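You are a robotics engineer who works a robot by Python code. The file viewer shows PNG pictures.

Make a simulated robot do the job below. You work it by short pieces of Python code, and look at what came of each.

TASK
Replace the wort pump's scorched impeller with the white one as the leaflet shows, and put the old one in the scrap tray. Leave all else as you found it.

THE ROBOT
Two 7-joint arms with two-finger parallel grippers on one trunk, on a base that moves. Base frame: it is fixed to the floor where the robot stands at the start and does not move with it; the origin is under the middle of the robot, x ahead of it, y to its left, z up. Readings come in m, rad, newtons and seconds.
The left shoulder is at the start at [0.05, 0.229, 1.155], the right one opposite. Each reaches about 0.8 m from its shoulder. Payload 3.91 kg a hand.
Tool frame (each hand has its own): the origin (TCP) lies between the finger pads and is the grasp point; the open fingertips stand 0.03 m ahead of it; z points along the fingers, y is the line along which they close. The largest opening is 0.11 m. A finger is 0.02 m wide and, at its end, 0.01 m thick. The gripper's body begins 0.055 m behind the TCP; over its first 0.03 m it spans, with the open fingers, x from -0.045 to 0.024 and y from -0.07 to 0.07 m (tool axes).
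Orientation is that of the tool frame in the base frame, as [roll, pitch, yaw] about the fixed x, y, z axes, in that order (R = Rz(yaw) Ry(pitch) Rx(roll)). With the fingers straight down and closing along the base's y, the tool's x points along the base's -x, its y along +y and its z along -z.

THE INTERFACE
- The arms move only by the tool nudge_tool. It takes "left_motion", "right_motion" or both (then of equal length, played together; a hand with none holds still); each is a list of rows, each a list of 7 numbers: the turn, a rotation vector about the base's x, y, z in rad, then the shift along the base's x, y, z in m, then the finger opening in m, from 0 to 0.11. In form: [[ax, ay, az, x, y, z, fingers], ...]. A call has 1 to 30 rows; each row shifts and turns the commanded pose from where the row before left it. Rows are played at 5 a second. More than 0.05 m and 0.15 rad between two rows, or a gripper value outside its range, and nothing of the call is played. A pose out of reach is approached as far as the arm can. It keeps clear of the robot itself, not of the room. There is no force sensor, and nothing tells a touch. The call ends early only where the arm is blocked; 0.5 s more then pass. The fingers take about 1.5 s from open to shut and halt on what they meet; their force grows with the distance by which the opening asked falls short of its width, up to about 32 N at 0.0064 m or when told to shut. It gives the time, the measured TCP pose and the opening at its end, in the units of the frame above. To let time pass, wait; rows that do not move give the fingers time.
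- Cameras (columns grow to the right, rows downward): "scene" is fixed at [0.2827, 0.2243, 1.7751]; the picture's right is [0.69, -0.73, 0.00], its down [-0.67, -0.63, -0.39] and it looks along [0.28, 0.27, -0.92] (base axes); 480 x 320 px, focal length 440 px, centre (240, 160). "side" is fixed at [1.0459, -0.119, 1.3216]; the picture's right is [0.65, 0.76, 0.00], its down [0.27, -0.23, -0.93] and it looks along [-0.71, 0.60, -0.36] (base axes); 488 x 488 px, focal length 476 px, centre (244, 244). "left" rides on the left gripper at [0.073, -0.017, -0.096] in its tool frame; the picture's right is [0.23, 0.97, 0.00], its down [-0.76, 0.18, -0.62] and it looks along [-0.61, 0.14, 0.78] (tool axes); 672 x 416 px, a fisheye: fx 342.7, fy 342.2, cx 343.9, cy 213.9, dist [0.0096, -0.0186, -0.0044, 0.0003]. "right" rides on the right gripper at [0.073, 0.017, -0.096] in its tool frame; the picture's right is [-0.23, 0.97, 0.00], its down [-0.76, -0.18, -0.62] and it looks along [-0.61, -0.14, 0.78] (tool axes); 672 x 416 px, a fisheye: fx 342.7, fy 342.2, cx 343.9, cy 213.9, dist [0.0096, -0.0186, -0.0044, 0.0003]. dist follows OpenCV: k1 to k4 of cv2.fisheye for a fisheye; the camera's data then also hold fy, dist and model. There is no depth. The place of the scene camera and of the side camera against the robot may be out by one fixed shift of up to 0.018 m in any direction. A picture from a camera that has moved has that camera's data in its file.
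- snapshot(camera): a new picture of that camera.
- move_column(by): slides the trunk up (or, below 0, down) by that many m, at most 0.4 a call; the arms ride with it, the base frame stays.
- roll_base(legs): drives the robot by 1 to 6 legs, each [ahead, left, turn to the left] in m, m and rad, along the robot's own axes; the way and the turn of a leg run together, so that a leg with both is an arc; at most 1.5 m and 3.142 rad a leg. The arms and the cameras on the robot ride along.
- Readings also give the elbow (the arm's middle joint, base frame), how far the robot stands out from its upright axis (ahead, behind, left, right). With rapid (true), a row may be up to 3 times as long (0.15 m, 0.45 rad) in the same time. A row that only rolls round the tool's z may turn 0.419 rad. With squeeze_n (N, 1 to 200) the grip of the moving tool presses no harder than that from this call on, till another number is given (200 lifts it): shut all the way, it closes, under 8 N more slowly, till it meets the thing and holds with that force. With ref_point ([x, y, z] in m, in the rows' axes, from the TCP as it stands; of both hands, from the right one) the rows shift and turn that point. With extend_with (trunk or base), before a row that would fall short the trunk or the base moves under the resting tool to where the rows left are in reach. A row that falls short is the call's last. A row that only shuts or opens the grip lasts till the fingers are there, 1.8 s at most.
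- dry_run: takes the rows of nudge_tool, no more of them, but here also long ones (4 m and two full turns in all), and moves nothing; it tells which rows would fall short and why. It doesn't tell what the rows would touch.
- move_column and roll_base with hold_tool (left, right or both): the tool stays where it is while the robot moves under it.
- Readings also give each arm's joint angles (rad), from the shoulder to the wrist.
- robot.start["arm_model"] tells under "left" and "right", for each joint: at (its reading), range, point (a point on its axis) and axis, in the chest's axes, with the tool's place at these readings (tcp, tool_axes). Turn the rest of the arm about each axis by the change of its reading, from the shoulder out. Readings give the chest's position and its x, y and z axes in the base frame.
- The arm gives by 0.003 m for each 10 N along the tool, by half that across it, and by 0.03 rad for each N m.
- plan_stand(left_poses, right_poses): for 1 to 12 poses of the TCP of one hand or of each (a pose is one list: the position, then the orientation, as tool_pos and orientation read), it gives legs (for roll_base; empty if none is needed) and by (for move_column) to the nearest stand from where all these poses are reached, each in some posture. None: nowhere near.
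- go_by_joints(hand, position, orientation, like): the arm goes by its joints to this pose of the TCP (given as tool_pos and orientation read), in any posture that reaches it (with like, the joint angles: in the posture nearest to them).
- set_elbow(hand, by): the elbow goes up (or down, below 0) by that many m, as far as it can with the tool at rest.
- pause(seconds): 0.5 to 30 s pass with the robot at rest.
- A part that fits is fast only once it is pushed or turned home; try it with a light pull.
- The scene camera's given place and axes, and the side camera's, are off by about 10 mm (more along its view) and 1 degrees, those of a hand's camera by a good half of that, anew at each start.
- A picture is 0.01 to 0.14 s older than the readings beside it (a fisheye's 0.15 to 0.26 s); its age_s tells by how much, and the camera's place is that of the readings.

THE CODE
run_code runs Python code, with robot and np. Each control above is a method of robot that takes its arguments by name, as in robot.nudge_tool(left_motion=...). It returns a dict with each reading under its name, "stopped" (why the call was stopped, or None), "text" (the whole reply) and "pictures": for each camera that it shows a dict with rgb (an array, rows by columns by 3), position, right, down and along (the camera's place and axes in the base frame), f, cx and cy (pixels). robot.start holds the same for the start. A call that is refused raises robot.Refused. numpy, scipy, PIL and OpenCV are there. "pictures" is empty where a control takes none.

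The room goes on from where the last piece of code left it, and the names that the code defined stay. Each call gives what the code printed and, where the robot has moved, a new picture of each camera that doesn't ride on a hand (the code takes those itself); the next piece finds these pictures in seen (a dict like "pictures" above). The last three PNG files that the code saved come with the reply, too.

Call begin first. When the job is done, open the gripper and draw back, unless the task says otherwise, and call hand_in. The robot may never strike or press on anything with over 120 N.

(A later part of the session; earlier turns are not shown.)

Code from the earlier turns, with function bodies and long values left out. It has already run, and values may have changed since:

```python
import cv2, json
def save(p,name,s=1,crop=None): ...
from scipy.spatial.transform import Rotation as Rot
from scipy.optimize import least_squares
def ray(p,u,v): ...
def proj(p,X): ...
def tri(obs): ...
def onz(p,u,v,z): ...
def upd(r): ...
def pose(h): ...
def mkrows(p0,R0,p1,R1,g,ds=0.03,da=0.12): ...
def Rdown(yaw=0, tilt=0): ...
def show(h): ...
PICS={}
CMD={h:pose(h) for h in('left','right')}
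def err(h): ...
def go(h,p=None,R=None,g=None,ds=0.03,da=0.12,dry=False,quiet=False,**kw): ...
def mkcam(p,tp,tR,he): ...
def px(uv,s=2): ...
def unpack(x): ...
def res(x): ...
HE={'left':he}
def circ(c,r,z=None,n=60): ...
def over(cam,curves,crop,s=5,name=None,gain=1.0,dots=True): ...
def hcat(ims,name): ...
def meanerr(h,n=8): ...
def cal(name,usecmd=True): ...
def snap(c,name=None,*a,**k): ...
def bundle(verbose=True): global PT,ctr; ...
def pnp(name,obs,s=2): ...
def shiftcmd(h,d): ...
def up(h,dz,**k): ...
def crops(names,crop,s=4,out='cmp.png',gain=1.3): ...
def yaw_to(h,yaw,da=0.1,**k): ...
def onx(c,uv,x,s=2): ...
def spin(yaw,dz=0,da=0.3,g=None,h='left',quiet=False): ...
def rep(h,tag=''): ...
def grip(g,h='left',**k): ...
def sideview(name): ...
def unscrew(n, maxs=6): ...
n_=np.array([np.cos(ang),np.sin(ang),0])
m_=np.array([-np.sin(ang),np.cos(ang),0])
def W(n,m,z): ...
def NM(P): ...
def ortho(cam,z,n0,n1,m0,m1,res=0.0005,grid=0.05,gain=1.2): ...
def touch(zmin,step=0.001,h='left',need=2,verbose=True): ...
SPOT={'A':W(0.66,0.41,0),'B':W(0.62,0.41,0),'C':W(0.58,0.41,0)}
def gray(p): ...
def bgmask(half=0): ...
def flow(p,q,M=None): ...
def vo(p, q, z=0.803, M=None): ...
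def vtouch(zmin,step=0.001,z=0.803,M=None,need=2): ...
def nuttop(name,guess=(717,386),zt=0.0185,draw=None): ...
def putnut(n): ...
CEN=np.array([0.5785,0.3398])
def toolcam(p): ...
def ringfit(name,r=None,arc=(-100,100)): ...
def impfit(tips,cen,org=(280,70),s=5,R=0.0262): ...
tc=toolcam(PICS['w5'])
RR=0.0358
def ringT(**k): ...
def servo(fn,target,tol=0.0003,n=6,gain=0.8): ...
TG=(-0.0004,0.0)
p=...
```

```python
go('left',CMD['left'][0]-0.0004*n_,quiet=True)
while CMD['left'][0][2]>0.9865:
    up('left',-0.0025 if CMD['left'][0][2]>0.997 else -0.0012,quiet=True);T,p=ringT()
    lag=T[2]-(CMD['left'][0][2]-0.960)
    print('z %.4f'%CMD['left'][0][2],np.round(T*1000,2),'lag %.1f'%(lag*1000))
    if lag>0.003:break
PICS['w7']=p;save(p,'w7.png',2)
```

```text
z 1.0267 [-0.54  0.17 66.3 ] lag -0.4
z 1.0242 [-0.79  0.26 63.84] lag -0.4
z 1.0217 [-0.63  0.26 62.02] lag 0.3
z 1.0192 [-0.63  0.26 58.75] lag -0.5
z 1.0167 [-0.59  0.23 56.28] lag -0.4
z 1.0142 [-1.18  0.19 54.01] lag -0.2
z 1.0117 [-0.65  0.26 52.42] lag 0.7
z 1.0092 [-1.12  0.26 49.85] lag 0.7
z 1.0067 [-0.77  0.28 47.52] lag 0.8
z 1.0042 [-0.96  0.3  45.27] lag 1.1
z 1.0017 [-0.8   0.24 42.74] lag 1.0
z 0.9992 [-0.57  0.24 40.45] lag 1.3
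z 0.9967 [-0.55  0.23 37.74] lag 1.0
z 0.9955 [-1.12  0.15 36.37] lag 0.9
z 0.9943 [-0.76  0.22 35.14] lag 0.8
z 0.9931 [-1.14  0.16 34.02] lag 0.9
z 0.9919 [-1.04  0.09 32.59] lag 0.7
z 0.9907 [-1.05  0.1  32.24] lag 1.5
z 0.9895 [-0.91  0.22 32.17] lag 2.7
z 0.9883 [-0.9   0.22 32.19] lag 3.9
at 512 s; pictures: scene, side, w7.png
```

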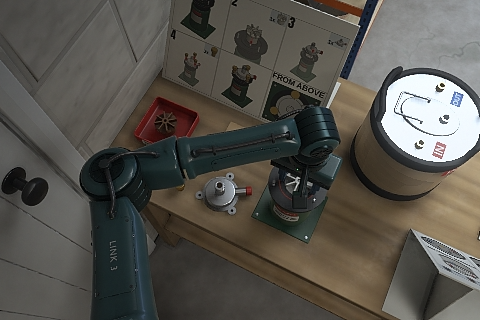

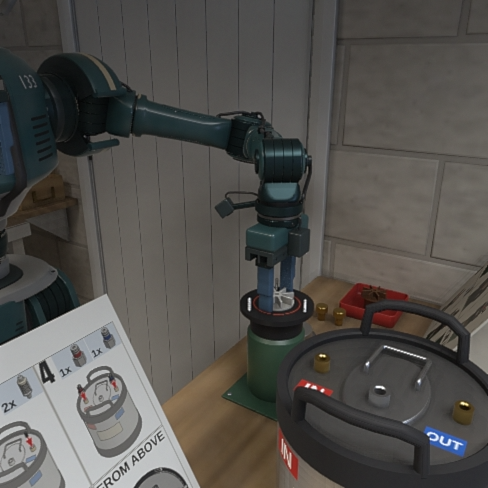

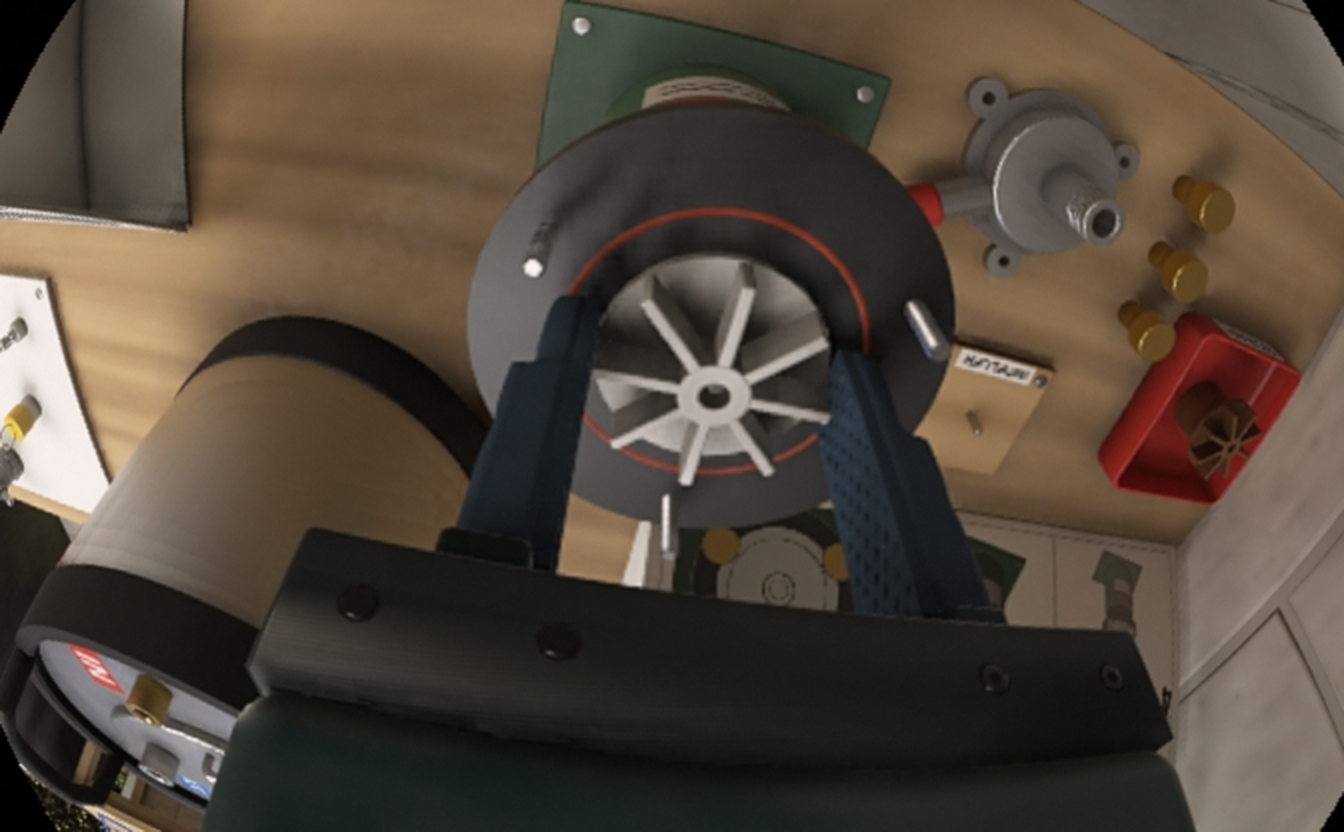

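```python
up('left',0.003,quiet=True)
go('left',g=0.056,quiet=True);go('left',g=0.066,quiet=True)
go('left',[*CEN,1.04],g=0.07,ds=0.008)
snap('left','w8',2)
go('left',[0.55,0.333,1.045],Rdown(16.7,35))
snap('left','w9',2)
hcat([over(PICS[n],[],(280,30,450,160),5,gain=1.4) for n in ['i2','w9']],'cmp.png')
```

```text
left [0.5774 0.3403 1.039 ] err mm [-1.1  0.5 -1. ] deg [0.02 0.25 0.19] gap 0.0704 q7 0.94 q6 -1.72 elbm 0.384 cz 1.2396 t 515.3
left [0.5511 0.3326 1.0447] err mm [ 1.1 -0.4 -0.3] deg [-0.16  0.12  0.61] gap 0.0704 q7 1.26 q6 -1.46 elbm 0.437 cz 1.2407 t 517.4
at 518 s; pictures: scene, side, w8.png, w9.png, cmp.png
```

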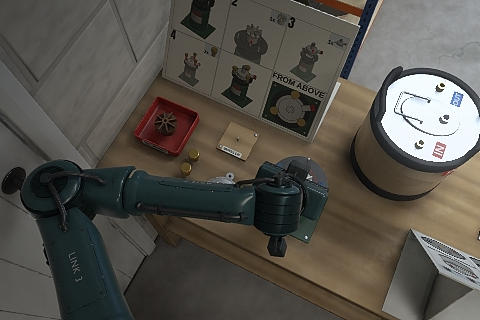

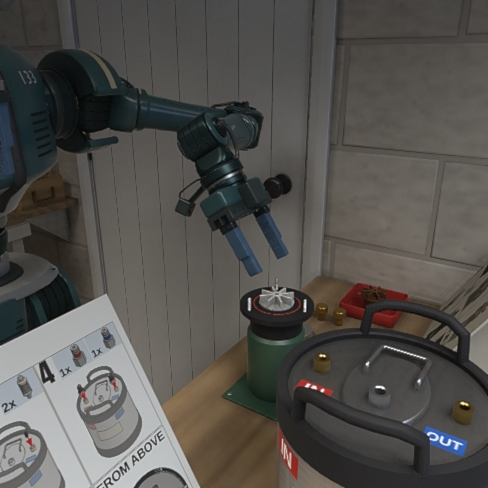

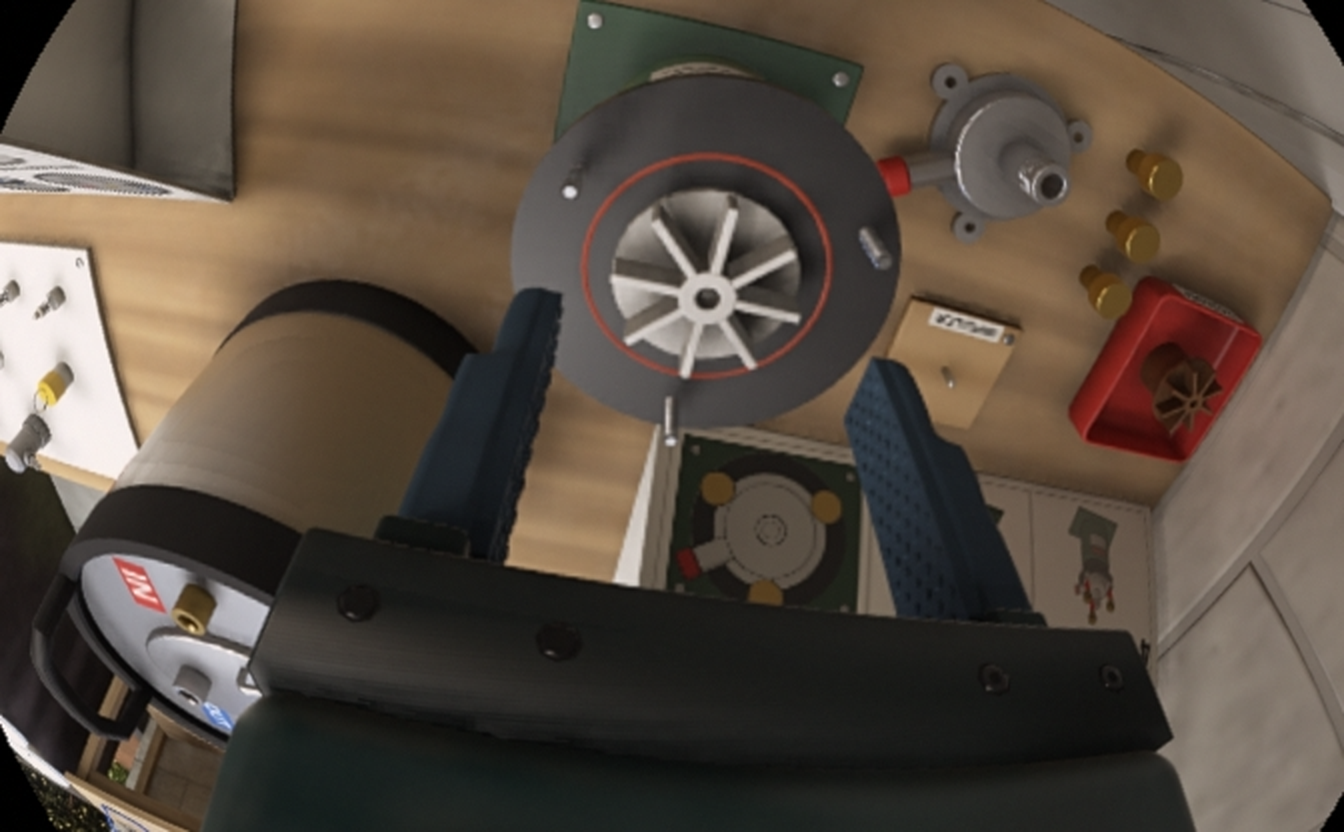

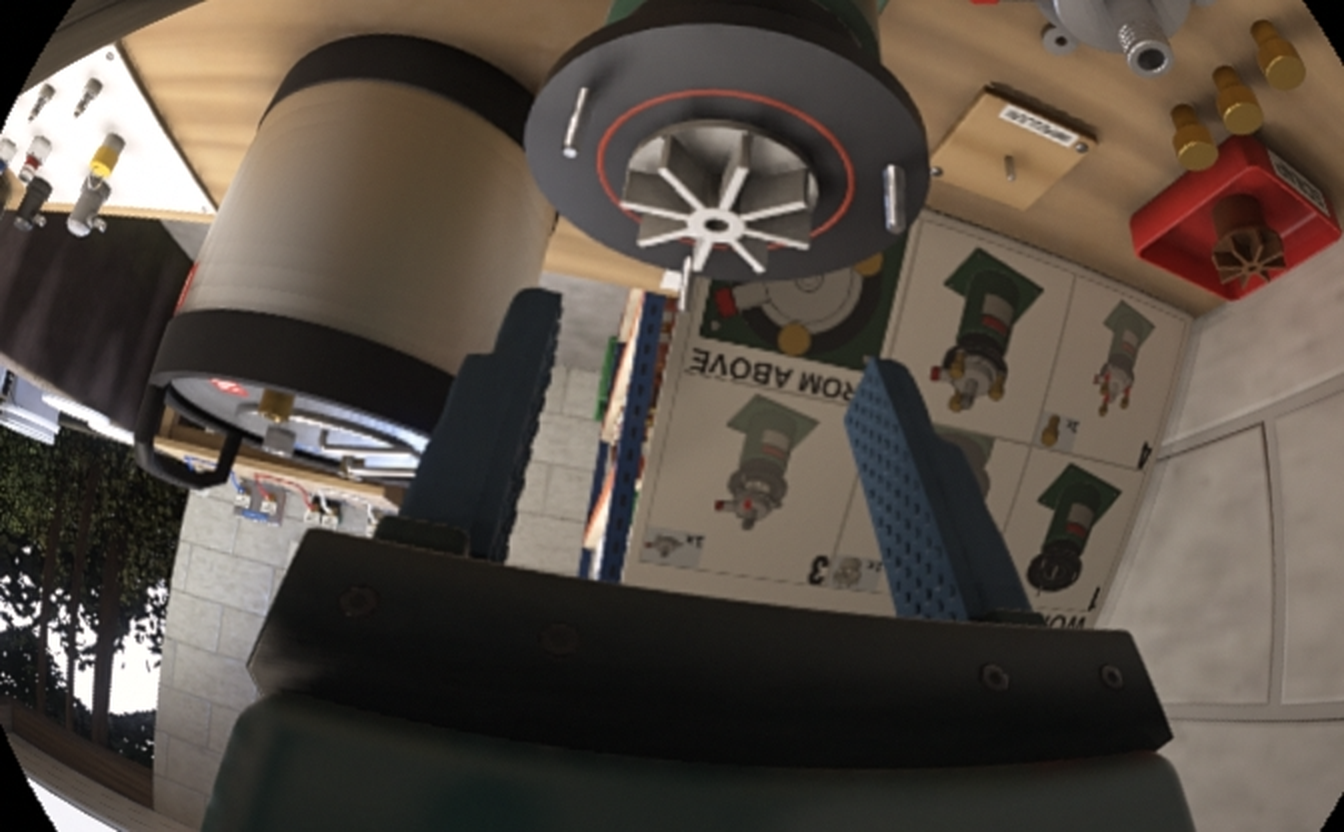

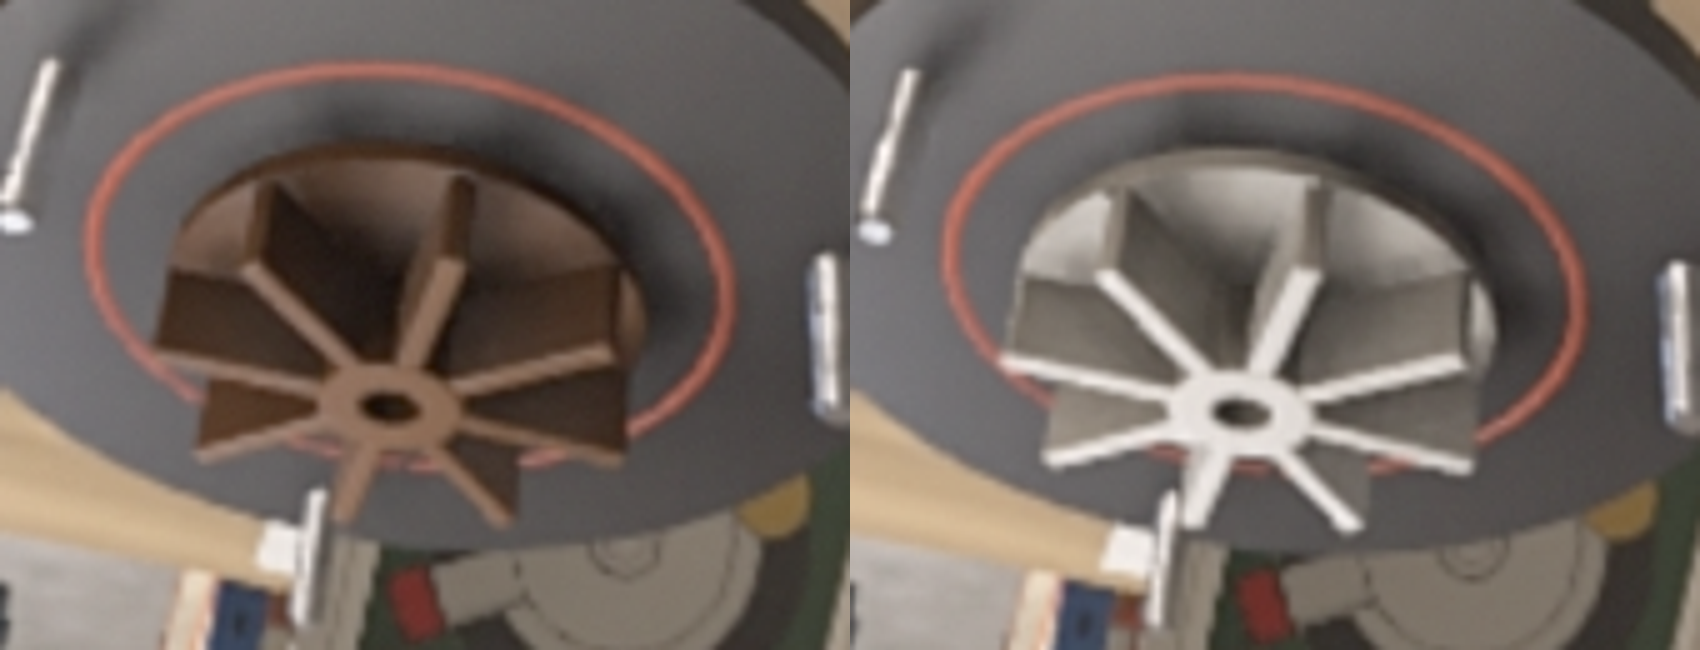

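```python
go('left',[0.56,0.35,1.06],Rdown(16.7),quiet=True)
go('left',SPOT['K']+[0,0,1.05],g=0.04)
go('left',SPOT['K']+[0,0,0.92])
go('left',SPOT['K']+[0,0,0.857],ds=0.008)
snap('left','k8',2)
hcat([over(PICS[n],[],(210,60,480,260),3,gain=1.2) for n in ['k6','k8']],'cmp.png')
```

```text
left [0.4945 0.478  1.0508] err mm [-1.2  0.4  0.8] deg [0.03 0.01 0.47] gap 0.0405 q7 0.61 q6 -1.68 elbm 0.470 cz 1.2451 t 520.8
left [0.4977 0.4761 0.9204] err mm [ 2.  -1.5  0.4] deg [0.05 0.14 0.47] gap 0.0405 q7 0.60 q6 -1.38 elbm 0.460 cz 1.2398 t 522.3
left [0.4957 0.4766 0.8566] err mm [ 0.  -1.  -0.4] deg [0.05 0.14 0.47] gap 0.0405 q7 0.57 q6 -1.25 elbm 0.448 cz 1.2398 t 524.3
at 525 s; pictures: scene, side, k8.png, cmp.png
```

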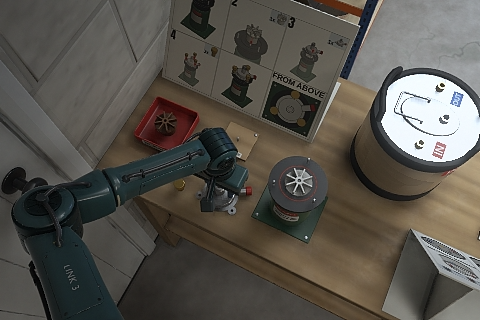

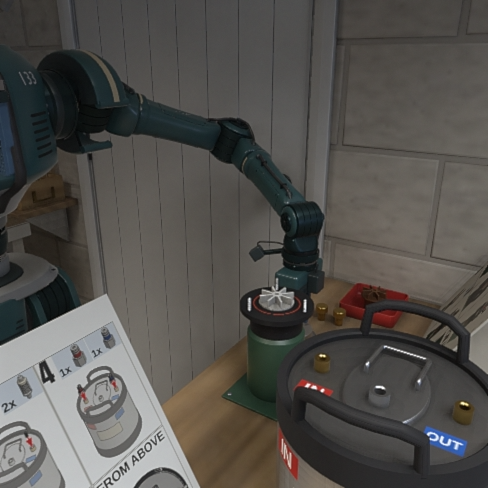

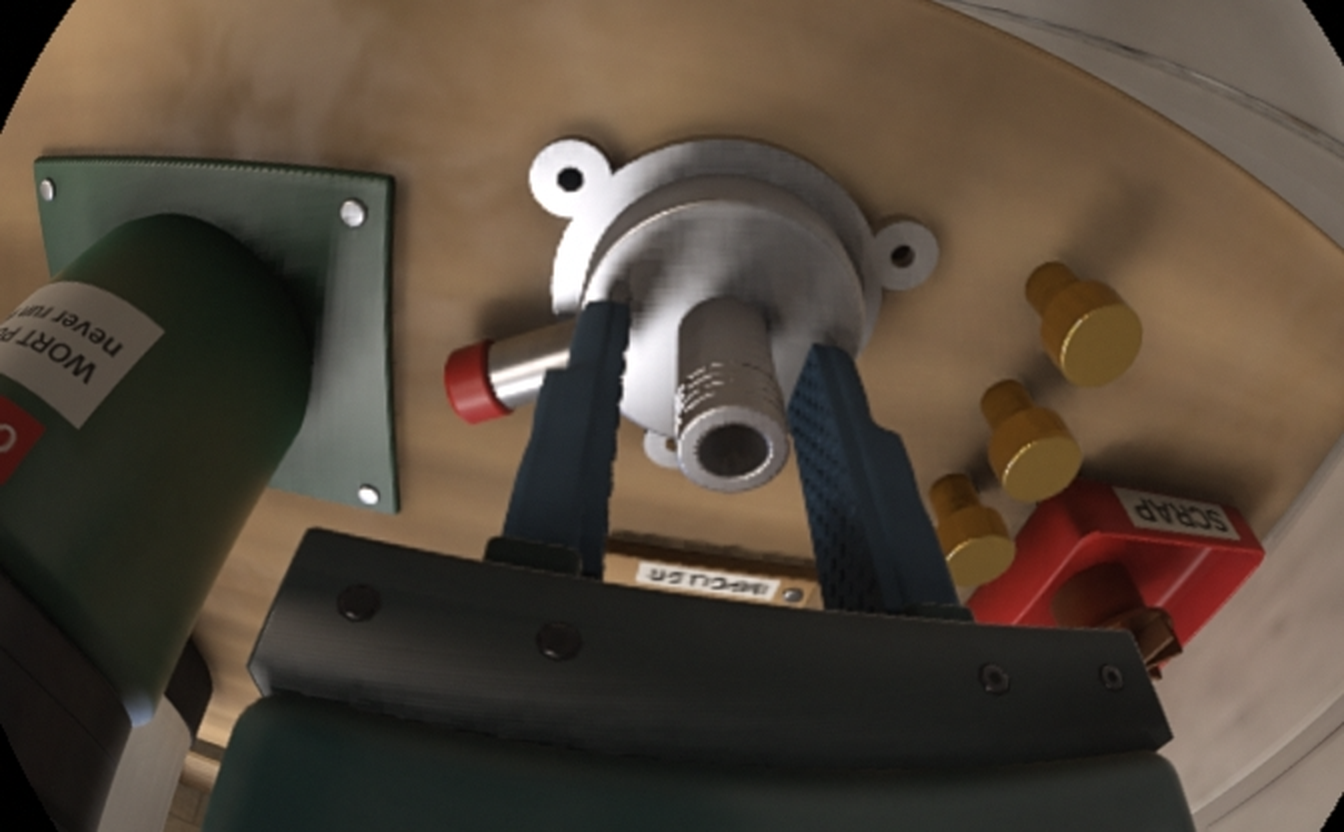

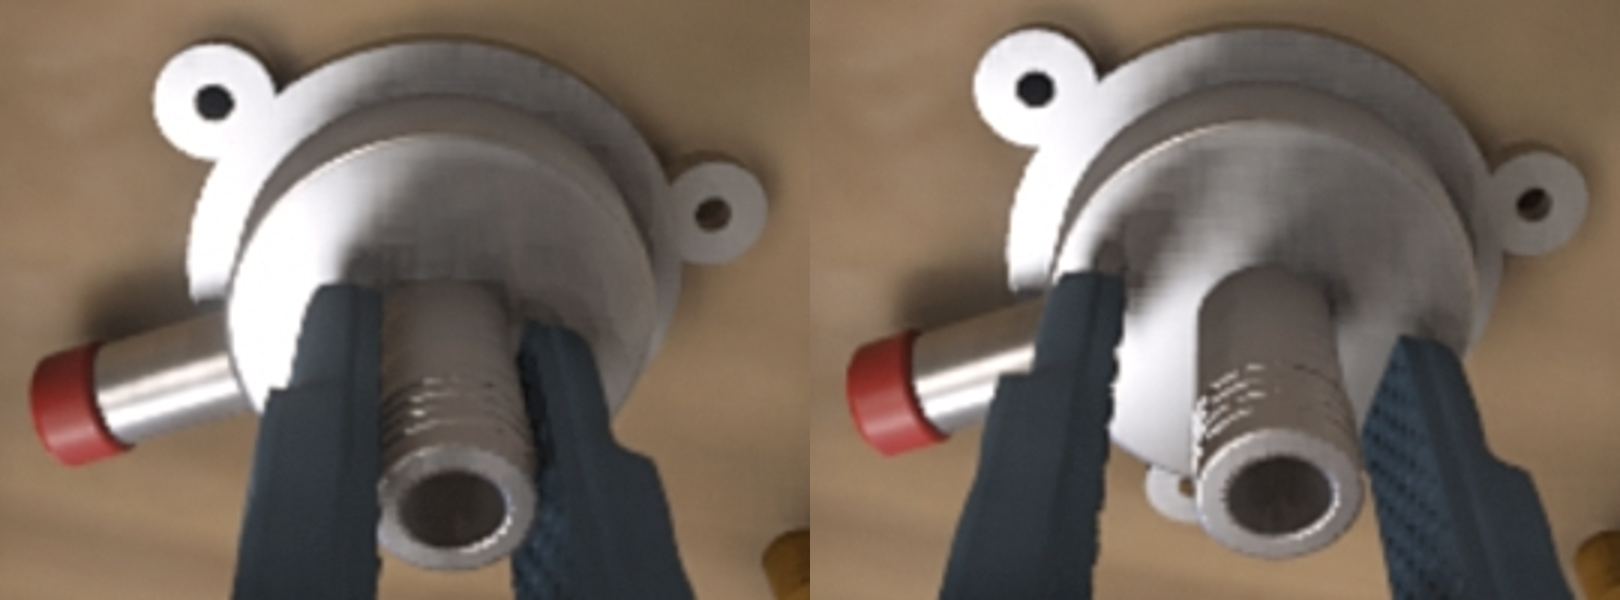

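```python
for uv0,uv1,z in [((562,188),(570,179),0.0508),((895,261),(903,255),0.0508),((723,459),(733,449),-0.006)]:
    print(onz(tc,*px(uv0),z),onz(tc,*px(uv1),z))
go('left',CMD['left'][0]-0.0026*n_+0.0014*m_+[0,0,-0.0005])
go('left',g=0.0,squeeze_n=12)
go('left',g=0.0,squeeze_n=200)
up('left',0.02,ds=0.005)
snap('left','k9',2)
hcat([over(PICS[n],[],(210,60,480,260),3,gain=1.2) for n in ['k5','k9']],'cmp.png')
```

```text
[ 0.0256 -0.0418  0.0508] [ 0.0282 -0.0403  0.0508]
[0.026  0.0408 0.0508] [0.0281 0.0422 0.0508]
[ 0.0014 -0.0002 -0.006 ] [ 0.0042  0.001  -0.006 ]
left [0.4938 0.4776 0.8563] err mm [ 1.  -0.6 -0.2] deg [0.09 0.03 0.47] gap 0.0405 q7 0.57 q6 -1.25 elbm 0.449 cz 1.2398 t 525.4
left [0.4939 0.4775 0.8562] err mm [ 1.1 -0.7 -0.3] deg [-0.    0.12  0.47] gap 0.0211 q7 0.57 q6 -1.25 elbm 0.454 cz 1.2398 t 527.3
left [0.4939 0.4775 0.8562] err mm [ 1.1 -0.7 -0.3] deg [-0.    0.12  0.47] gap 0.021 q7 0.57 q6 -1.25 elbm 0.454 cz 1.2398 t 527.6
left [0.4937 0.4779 0.8768] err mm [ 0.9 -0.3  0.3] deg [-0.    0.12  0.47] gap 0.021 q7 0.58 q6 -1.29 elbm 0.455 cz 1.2398 t 528.9
at 529 s; pictures: scene, side, k9.png, cmp.png
```

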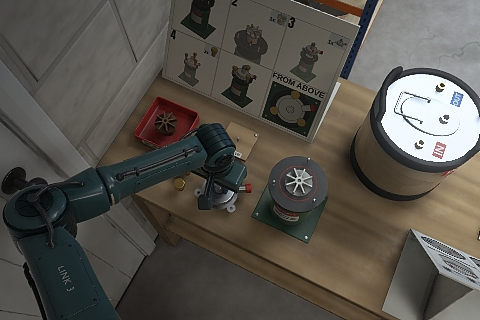

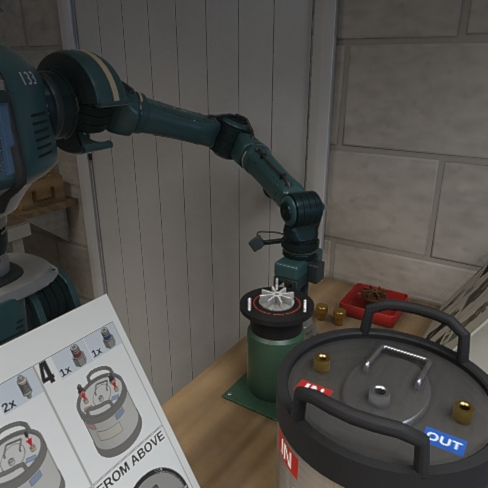

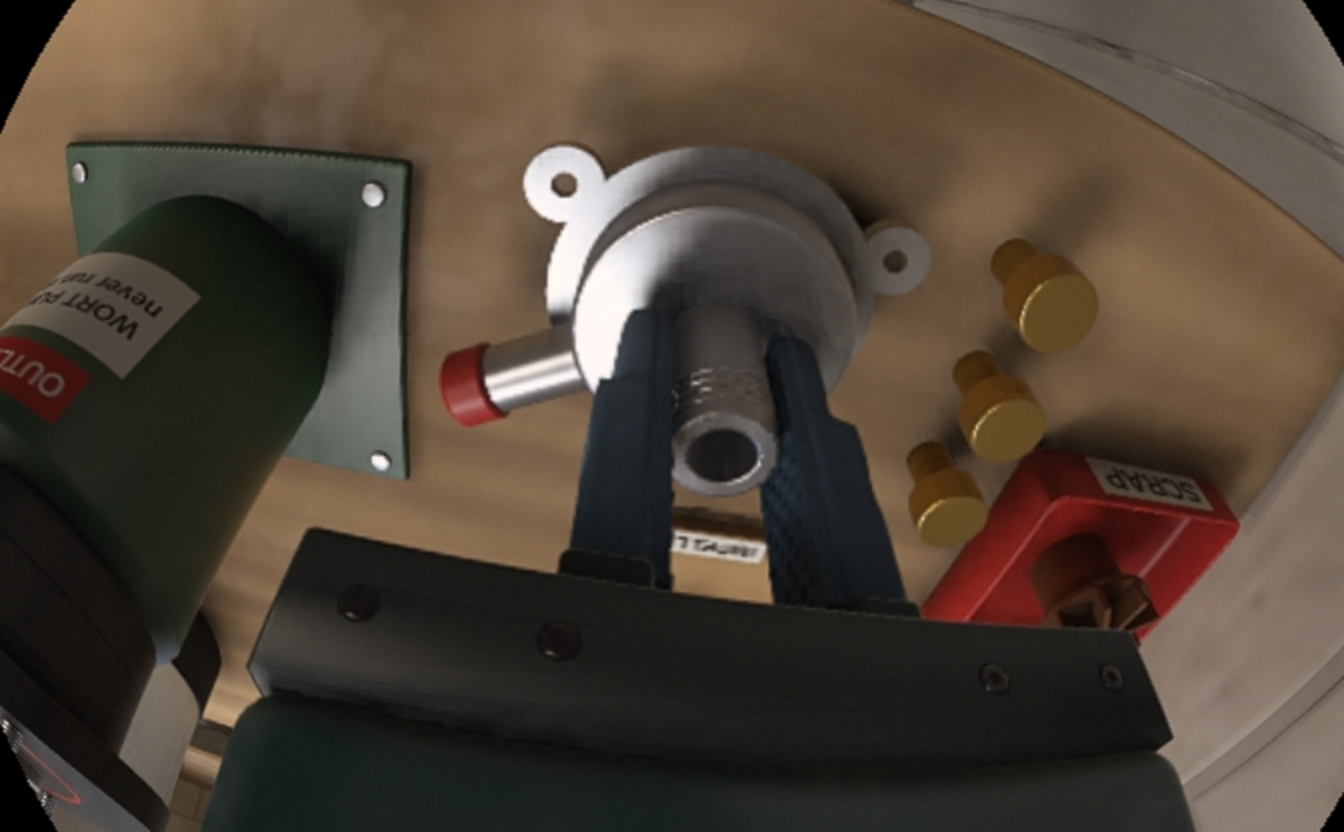

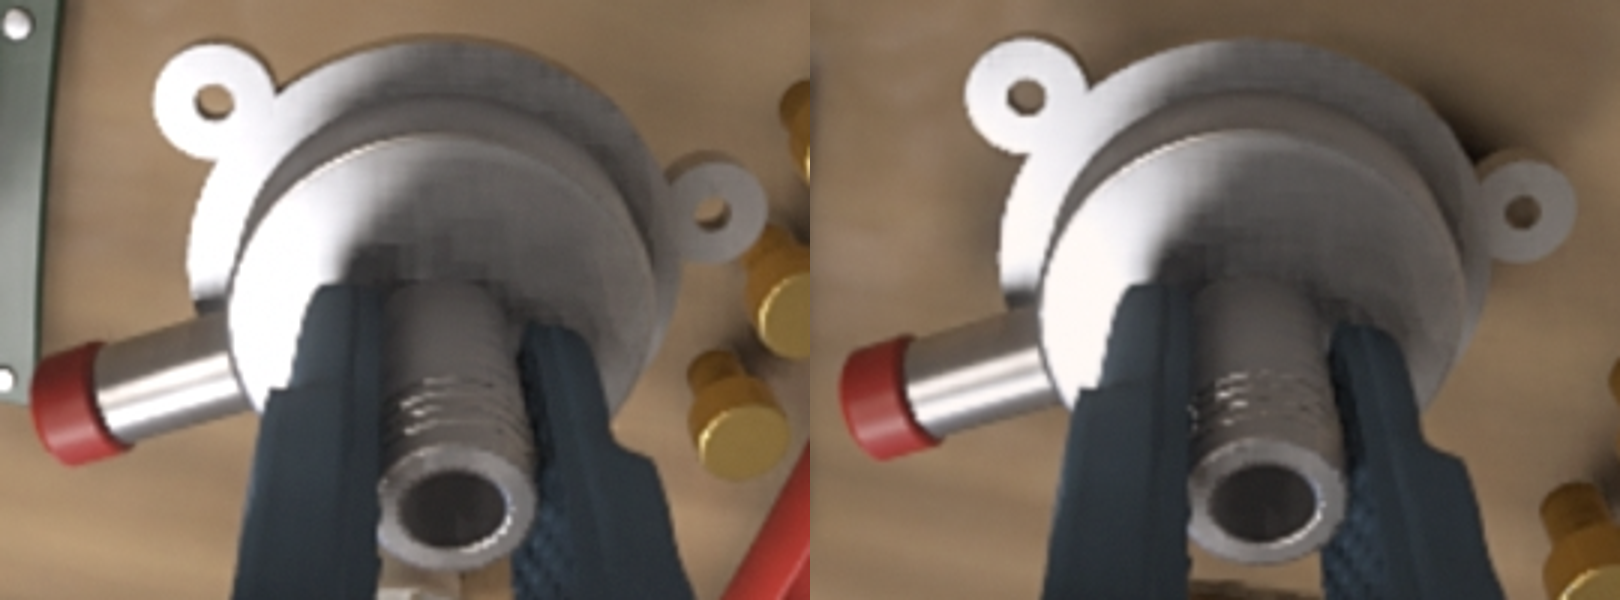

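```python
def flangefit(name,r=0.0575,arc=(-48,48),extra=((-100,-78),(78,100)),fixz=None,dbg=False):
    p=PICS[name] if isinstance(name,str) else name
    c=mkcam(p,*p['cmd'],HE['left']);a=cv2.GaussianBlur(p['rgb'].astype(np.float32),(0,0),0.6)
    # grey flange against wood / green: use saturation-like distance from grey
    f=np.abs(a[...,0]-a[...,2])+np.abs(a[...,1]-a[...,2])
    C=np.array([*CEN,0.960]);hd=np.arctan2(*(c['position']-C)[[1,0]])
    angs=np.concatenate([np.arange(*arc,2)]+[np.arange(*e,2) for e in extra])
    for it in range(2):
        pts=[]
        for t in hd+np.radians(angs):
            w_=0.004 if it==0 else 0.002
            rr=np.linspace(r-w_,r+w_,41);P=C+rr[:,None]*np.array([np.cos(t),np.sin(t),0]);uv=proj(c,P).astype(np.float32)
            v=cv2.remap(a,uv[None,:,0],uv[None,:,1],cv2.INTER_LINEAR)[0]
            g=np.linalg.norm(np.gradient(v,axis=0),axis=1)
            if np.linalg.norm(v[0]-v[-1])<15: continue
            w=np.clip(g-0.6*g.max(),0,None);pts.append((w[:,None]*uv).sum(0)/w.sum())
        rays=np.array([ray(c,u,v)[1] for u,v in pts]);o=c['position']
        def res(x):
            P=o+rays*((x[2]-o[2])/rays[:,2])[:,None];return np.r_[(np.linalg.norm(P[:,:2]-x[:2],axis=1)-r)*1000,(x[2]-0.96)*200]
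        s=least_squares(res,C,loss='soft_l1',f_scale=0.1,x_scale=0.001);C=s.x
    T=p['cmd'][1].inv().apply(C-p['cmd'][0])
    return T,len(pts),np.median(np.abs(s.fun))
for n in ['i1','i6','i7','i8','w5','w6','w8']:
    print(n,ringfit(n,RR)[2],flangefit(n))
for n in ['k2','k3','k4']:print(n,flangefit(n))
go('left',CMD['left'][0]+[0,0,0.2],ds=0.02)
go('left',[*CEN,1.075],Rdown(16.9),ds=0.015)
go('left',[0.5792,0.3408,1.05],ds=0.006)
snap('left','k10',2);print(flangefit('k10'))
```

```text
i1 [-0.0001 -0.0009  0.0799] (array([ 0.0009, -0.0013,  0.0797]), 57, np.float64(0.31215360735855135))
i6 [0.0005 0.0002 0.058 ] (array([ 0.0016, -0.0002,  0.0576]), 54, np.float64(0.2331312486202608))
i7 [ 0.     -0.0002  0.0709] (array([ 0.0012, -0.0006,  0.0705]), 53, np.float64(0.16999722175898083))
i8 [-0.0015  0.0002  0.0822] (array([-0.0004, -0.0002,  0.0816]), 47, np.float64(0.1990523057324861))
w5 [-0.0007  0.0011  0.0851] (array([0.0004, 0.0007, 0.0845]), 52, np.float64(0.14636785807902591))
w6 [-0.0005  0.0001  0.0702] (array([ 0.0005, -0.0003,  0.0697]), 53, np.float64(0.23383640934103445))
w8 [-0.0026  0.0007  0.0794] (array([-0.0013,  0.0003,  0.0793]), 50, np.float64(0.195526882854416))
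k2 (array([ 0.0024, -0.0003,  0.0562]), 53, np.float64(0.4058346734512608))
k3 (array([ 0.0011, -0.0017,  0.0748]), 55, np.float64(0.3273088567018259))
k4 (array([ 0.0016, -0.0011,  0.0903]), 57, np.float64(0.15508103147005708))
left [0.4908 0.4774 1.0763] err mm [-2.  -0.8 -0.2] deg [0.05 0.14 0.47] gap 0.021 q7 0.62 q6 -1.75 elbm 0.470 cz 1.2418 t 531.8
left [0.5777 0.3374 1.0733] err mm [-0.8 -2.4 -1.7] deg [0.05 0.14 0.27] gap 0.021 q7 0.95 q6 -1.77 elbm 0.385 cz 1.2413 t 534.5
left [0.5782 0.3408 1.0499] err mm [-1.   0.  -0.1] deg [0.05 0.14 0.27] gap 0.021 q7 0.94 q6 -1.73 elbm 0.384 cz 1.2413 t 535.8
(array([0.0002, 0.0001, 0.0903]), 62, np.float64(0.20710107075970485))
at 536 s; pictures: scene, side, k10.png
```

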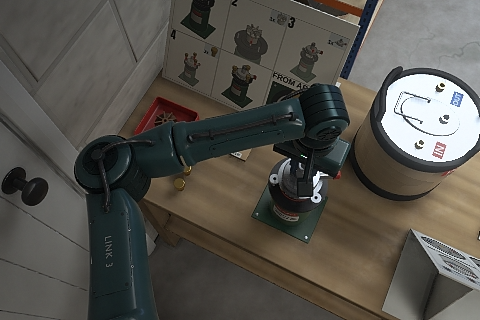

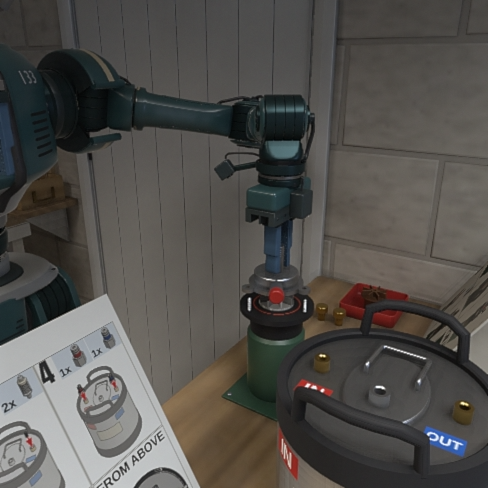

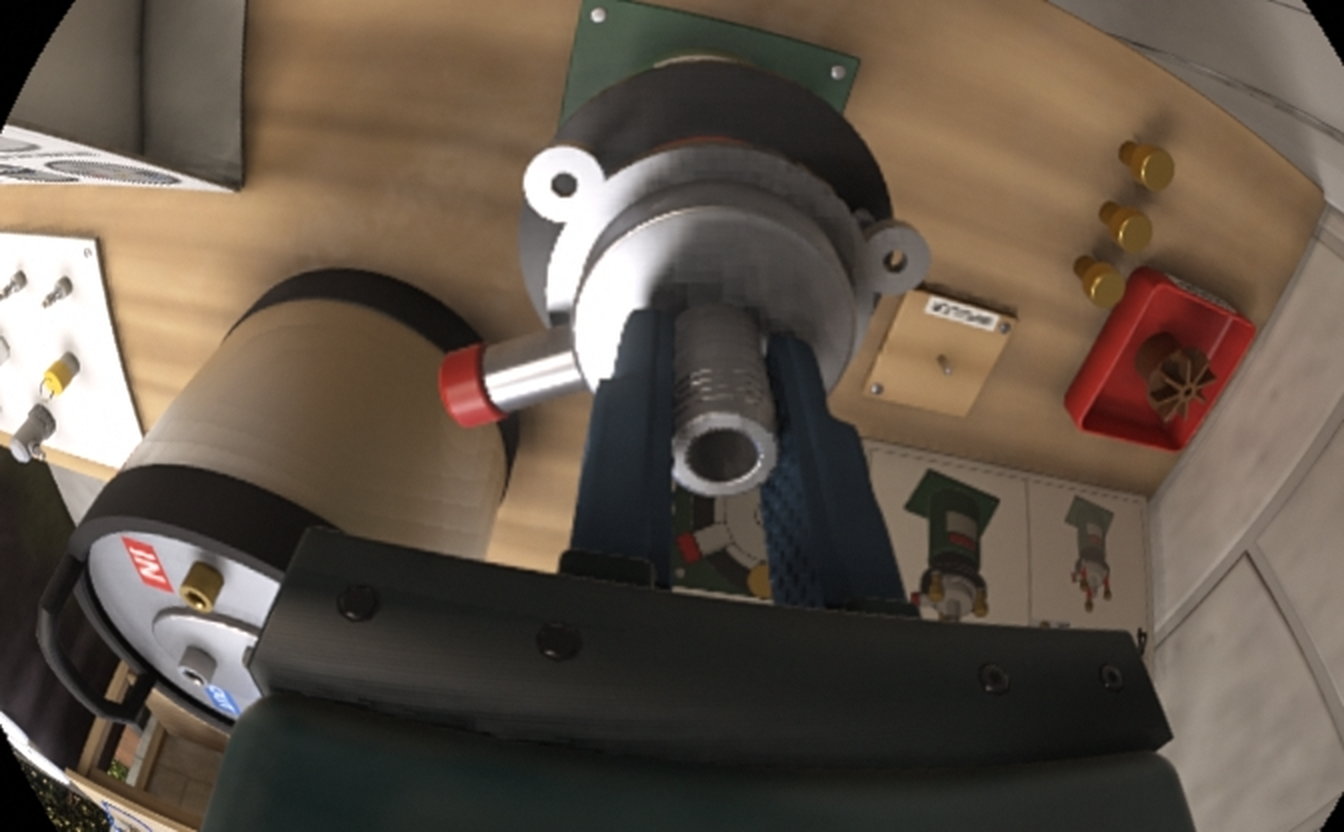

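```python
def flT():
    p=snap('left');return flangefit(p)[0],p
go('left',[*(np.array([0.5792,0.3408])+0.0018*n_[:2]),1.041],Rdown(17.1),ds=0.003,quiet=True)
servo(flT,(0.0026,-0.0003),tol=0.0004,gain=0.7)
for i in range(8):
    up('left',-0.0012,quiet=True);T,p=flT()
    lag=T[2]+0.0004-(CMD['left'][0][2]-0.960)
    print('z %.4f'%CMD['left'][0][2],np.round(T*1000,2),'lag %.1f'%(lag*1000))
    if lag>0.0025:break
PICS['k11']=p;save(p,'k11.png',2)
```

```text
servo [ 2.48  0.21 80.31] [0.5809 0.3413 1.041 ]
servo [ 2.96 -1.18 80.24] [0.5809 0.3417 1.041 ]
servo [ 3.05 -1.07 80.  ] [0.5808 0.341  1.041 ]
servo [ 2.23 -0.38 79.44] [0.5807 0.3404 1.041 ]
z 1.0398 [ 2.48  0.26 79.72] lag 0.3
z 1.0386 [ 2.12 -0.16 78.3 ] lag 0.1
z 1.0374 [ 1.08  0.27 77.93] lag 0.9
z 1.0362 [ 1.15  0.03 77.27] lag 1.5
z 1.0350 [ 1.38  0.01 76.6 ] lag 2.0
z 1.0338 [ 1.62  0.11 76.37] lag 3.0
at 547 s; pictures: scene, side, k11.png
```

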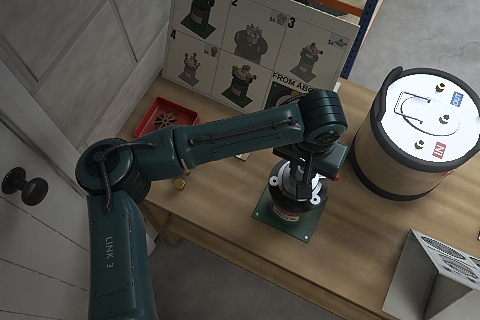

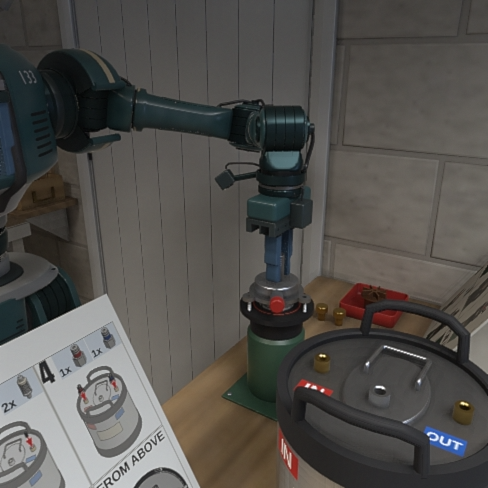

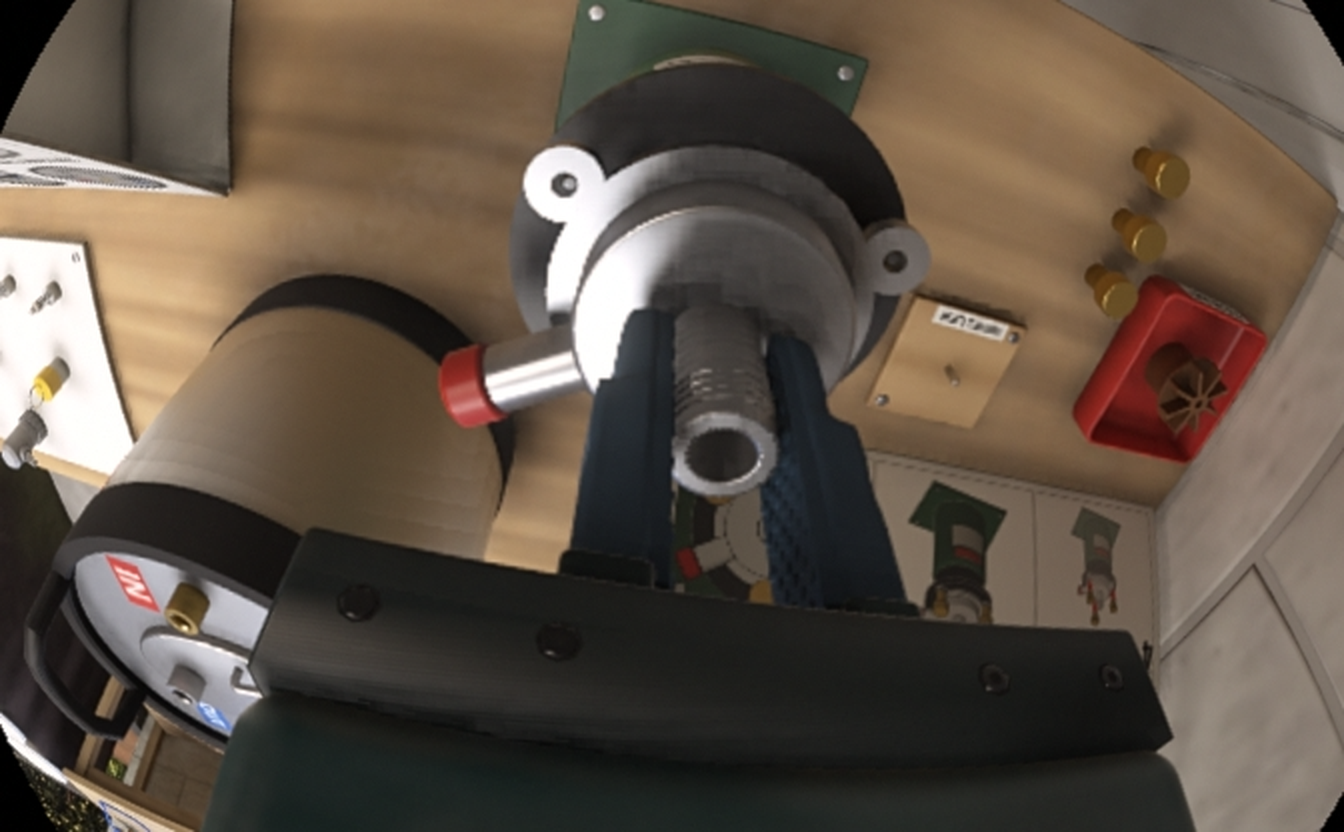

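```python
hcat([over(PICS['k11'],[],(255,66,310,121),10),over(PICS['k11'],[],(420,103,475,158),10,gain=1.5)],'cmp.png')
def step(dn=0,dm=0,dz=0,fn=None,bias=0.0004):
    go('left',CMD['left'][0]+dn*n_+dm*m_+[0,0,dz],quiet=True);T,p=(fn or flT)()
    lag=T[2]+bias-(CMD['left'][0][2]-0.960)
    print(CMD['left'][0],np.round(T*1000,2),'lag %.1f'%(lag*1000),np.round(err('left')[1],2));PICS['last']=p;return T,lag
step(0.0006,0,0.003);step(0.0006,0.0002,0.0005)
for i in range(6):
    T,lag=step(0,0,-0.0012)
    if lag>0.0025:break
save(PICS['last'],'k12.png',2)
```

```text
[0.5813 0.3406 1.0368] [ 1.88  0.86 78.58] lag 2.2 [0.05 0.14 0.12]
[0.5818 0.3409 1.0373] [ 2.83  0.27 78.36] lag 1.5 [0.09 0.03 0.01]
[0.5818 0.3409 1.0361] [ 2.98  0.1  77.13] lag 1.4 [0.09 0.03 0.01]
[0.5818 0.3409 1.0349] [ 3.02 -0.07 76.04] lag 1.5 [0.09 0.03 0.01]
[0.5818 0.3409 1.0337] [ 3.13 -0.33 74.  ] lag 0.7 [0.09 0.03 0.01]
[0.5818 0.3409 1.0325] [ 3.11 -0.07 72.8 ] lag 0.7 [0.13 0.28 0.24]
[0.5818 0.3409 1.0313] [ 3.16  0.   71.73] lag 0.8 [0.24 0.31 0.24]
[0.5818 0.3409 1.0301] [ 3.33  0.3  69.33] lag -0.4 [0.05 0.14 0.24]
at 555 s; pictures: scene, side, cmp.png, k12.png
```

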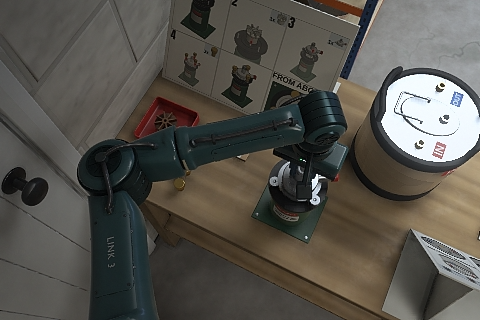

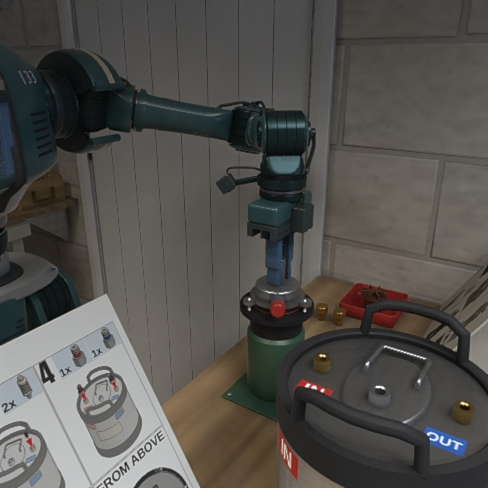

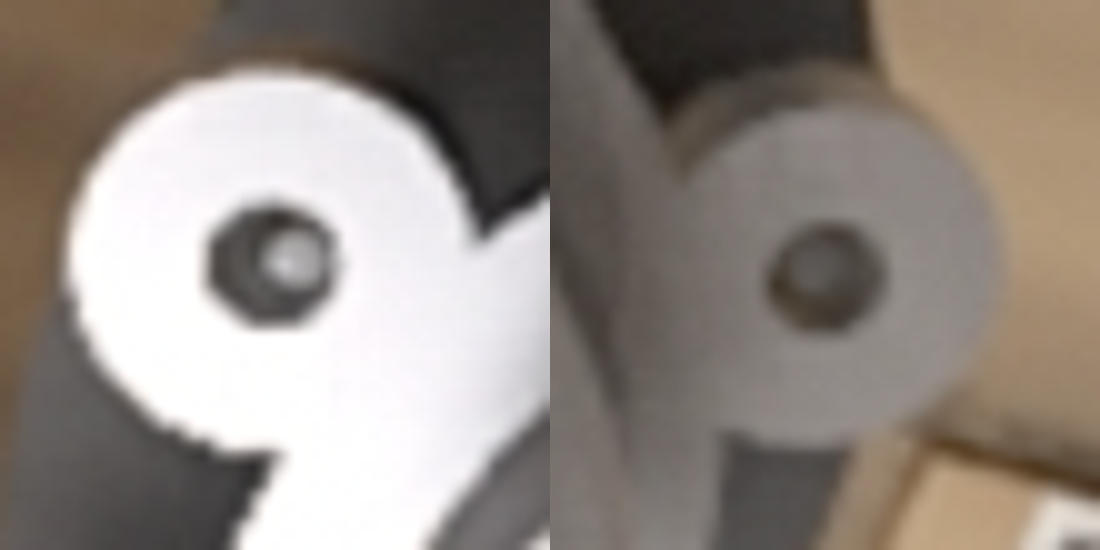

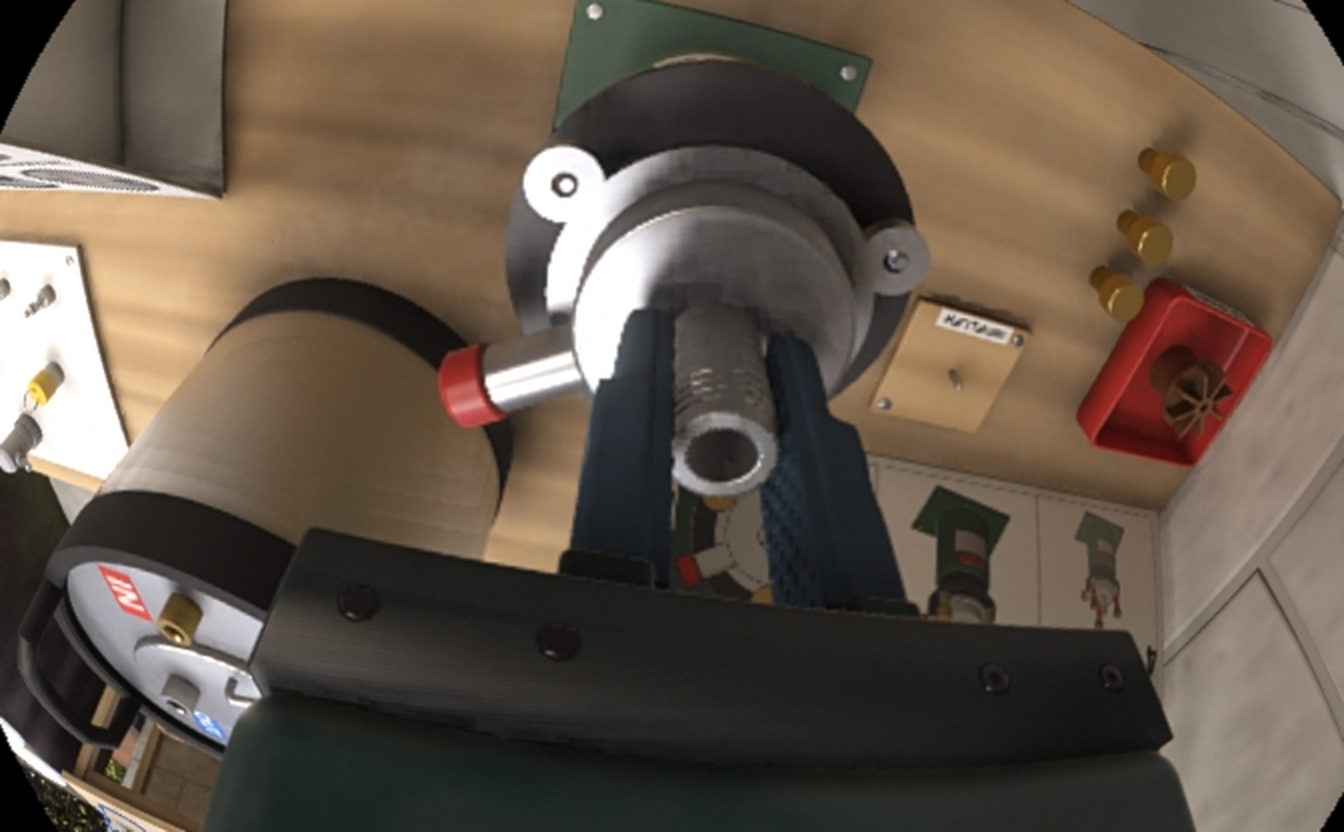

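```python
step(-0.0004,0,-0.002)
for i in range(12):
    T,lag=step(0,0,-0.002 if CMD['left'][0][2]>1.021 else -0.0012)
    if lag>0.003:break
PICS['k13']=PICS['last'];save(PICS['last'],'k13.png',2)
hcat([over(PICS[n],[],(210,20,480,260),3,gain=1.2) for n in ['k2','k13']],'cmp.png')
```

```text
[0.5814 0.3408 1.0281] [ 2.38  0.58 68.  ] lag 0.3 [0.09 0.03 0.18]
[0.5814 0.3408 1.0261] [ 2.59  0.69 64.54] lag -1.2 [-0.07  0.1   0.18]
[0.5814 0.3408 1.0241] [ 2.34  0.65 62.96] lag -0.7 [0.12 0.1  0.29]
[0.5814 0.3408 1.0221] [ 2.9   0.55 61.15] lag -0.6 [0.2  0.24 0.24]
[0.5814 0.3408 1.0201] [ 2.85  0.59 60.17] lag 0.5 [0.43 0.07 0.18]
[0.5814 0.3408 1.0189] [ 2.73  0.61 59.22] lag 0.7 [0.24 0.31 0.18]
[0.5814 0.3408 1.0177] [ 2.7   0.62 57.34] lag 0.0 [0.2  0.06 0.18]
[0.5814 0.3408 1.0165] [ 2.68  0.63 57.31] lag 1.2 [0.04 0.19 0.18]
[0.5814 0.3408 1.0153] [ 2.74  0.67 57.13] lag 2.2 [-0.08  0.15  0.18]
[0.5814 0.3408 1.0141] [ 2.77  0.69 57.12] lag 3.4 [-0.08  0.15  0.18]
at 565 s; pictures: scene, side, k13.png, cmp.png
```

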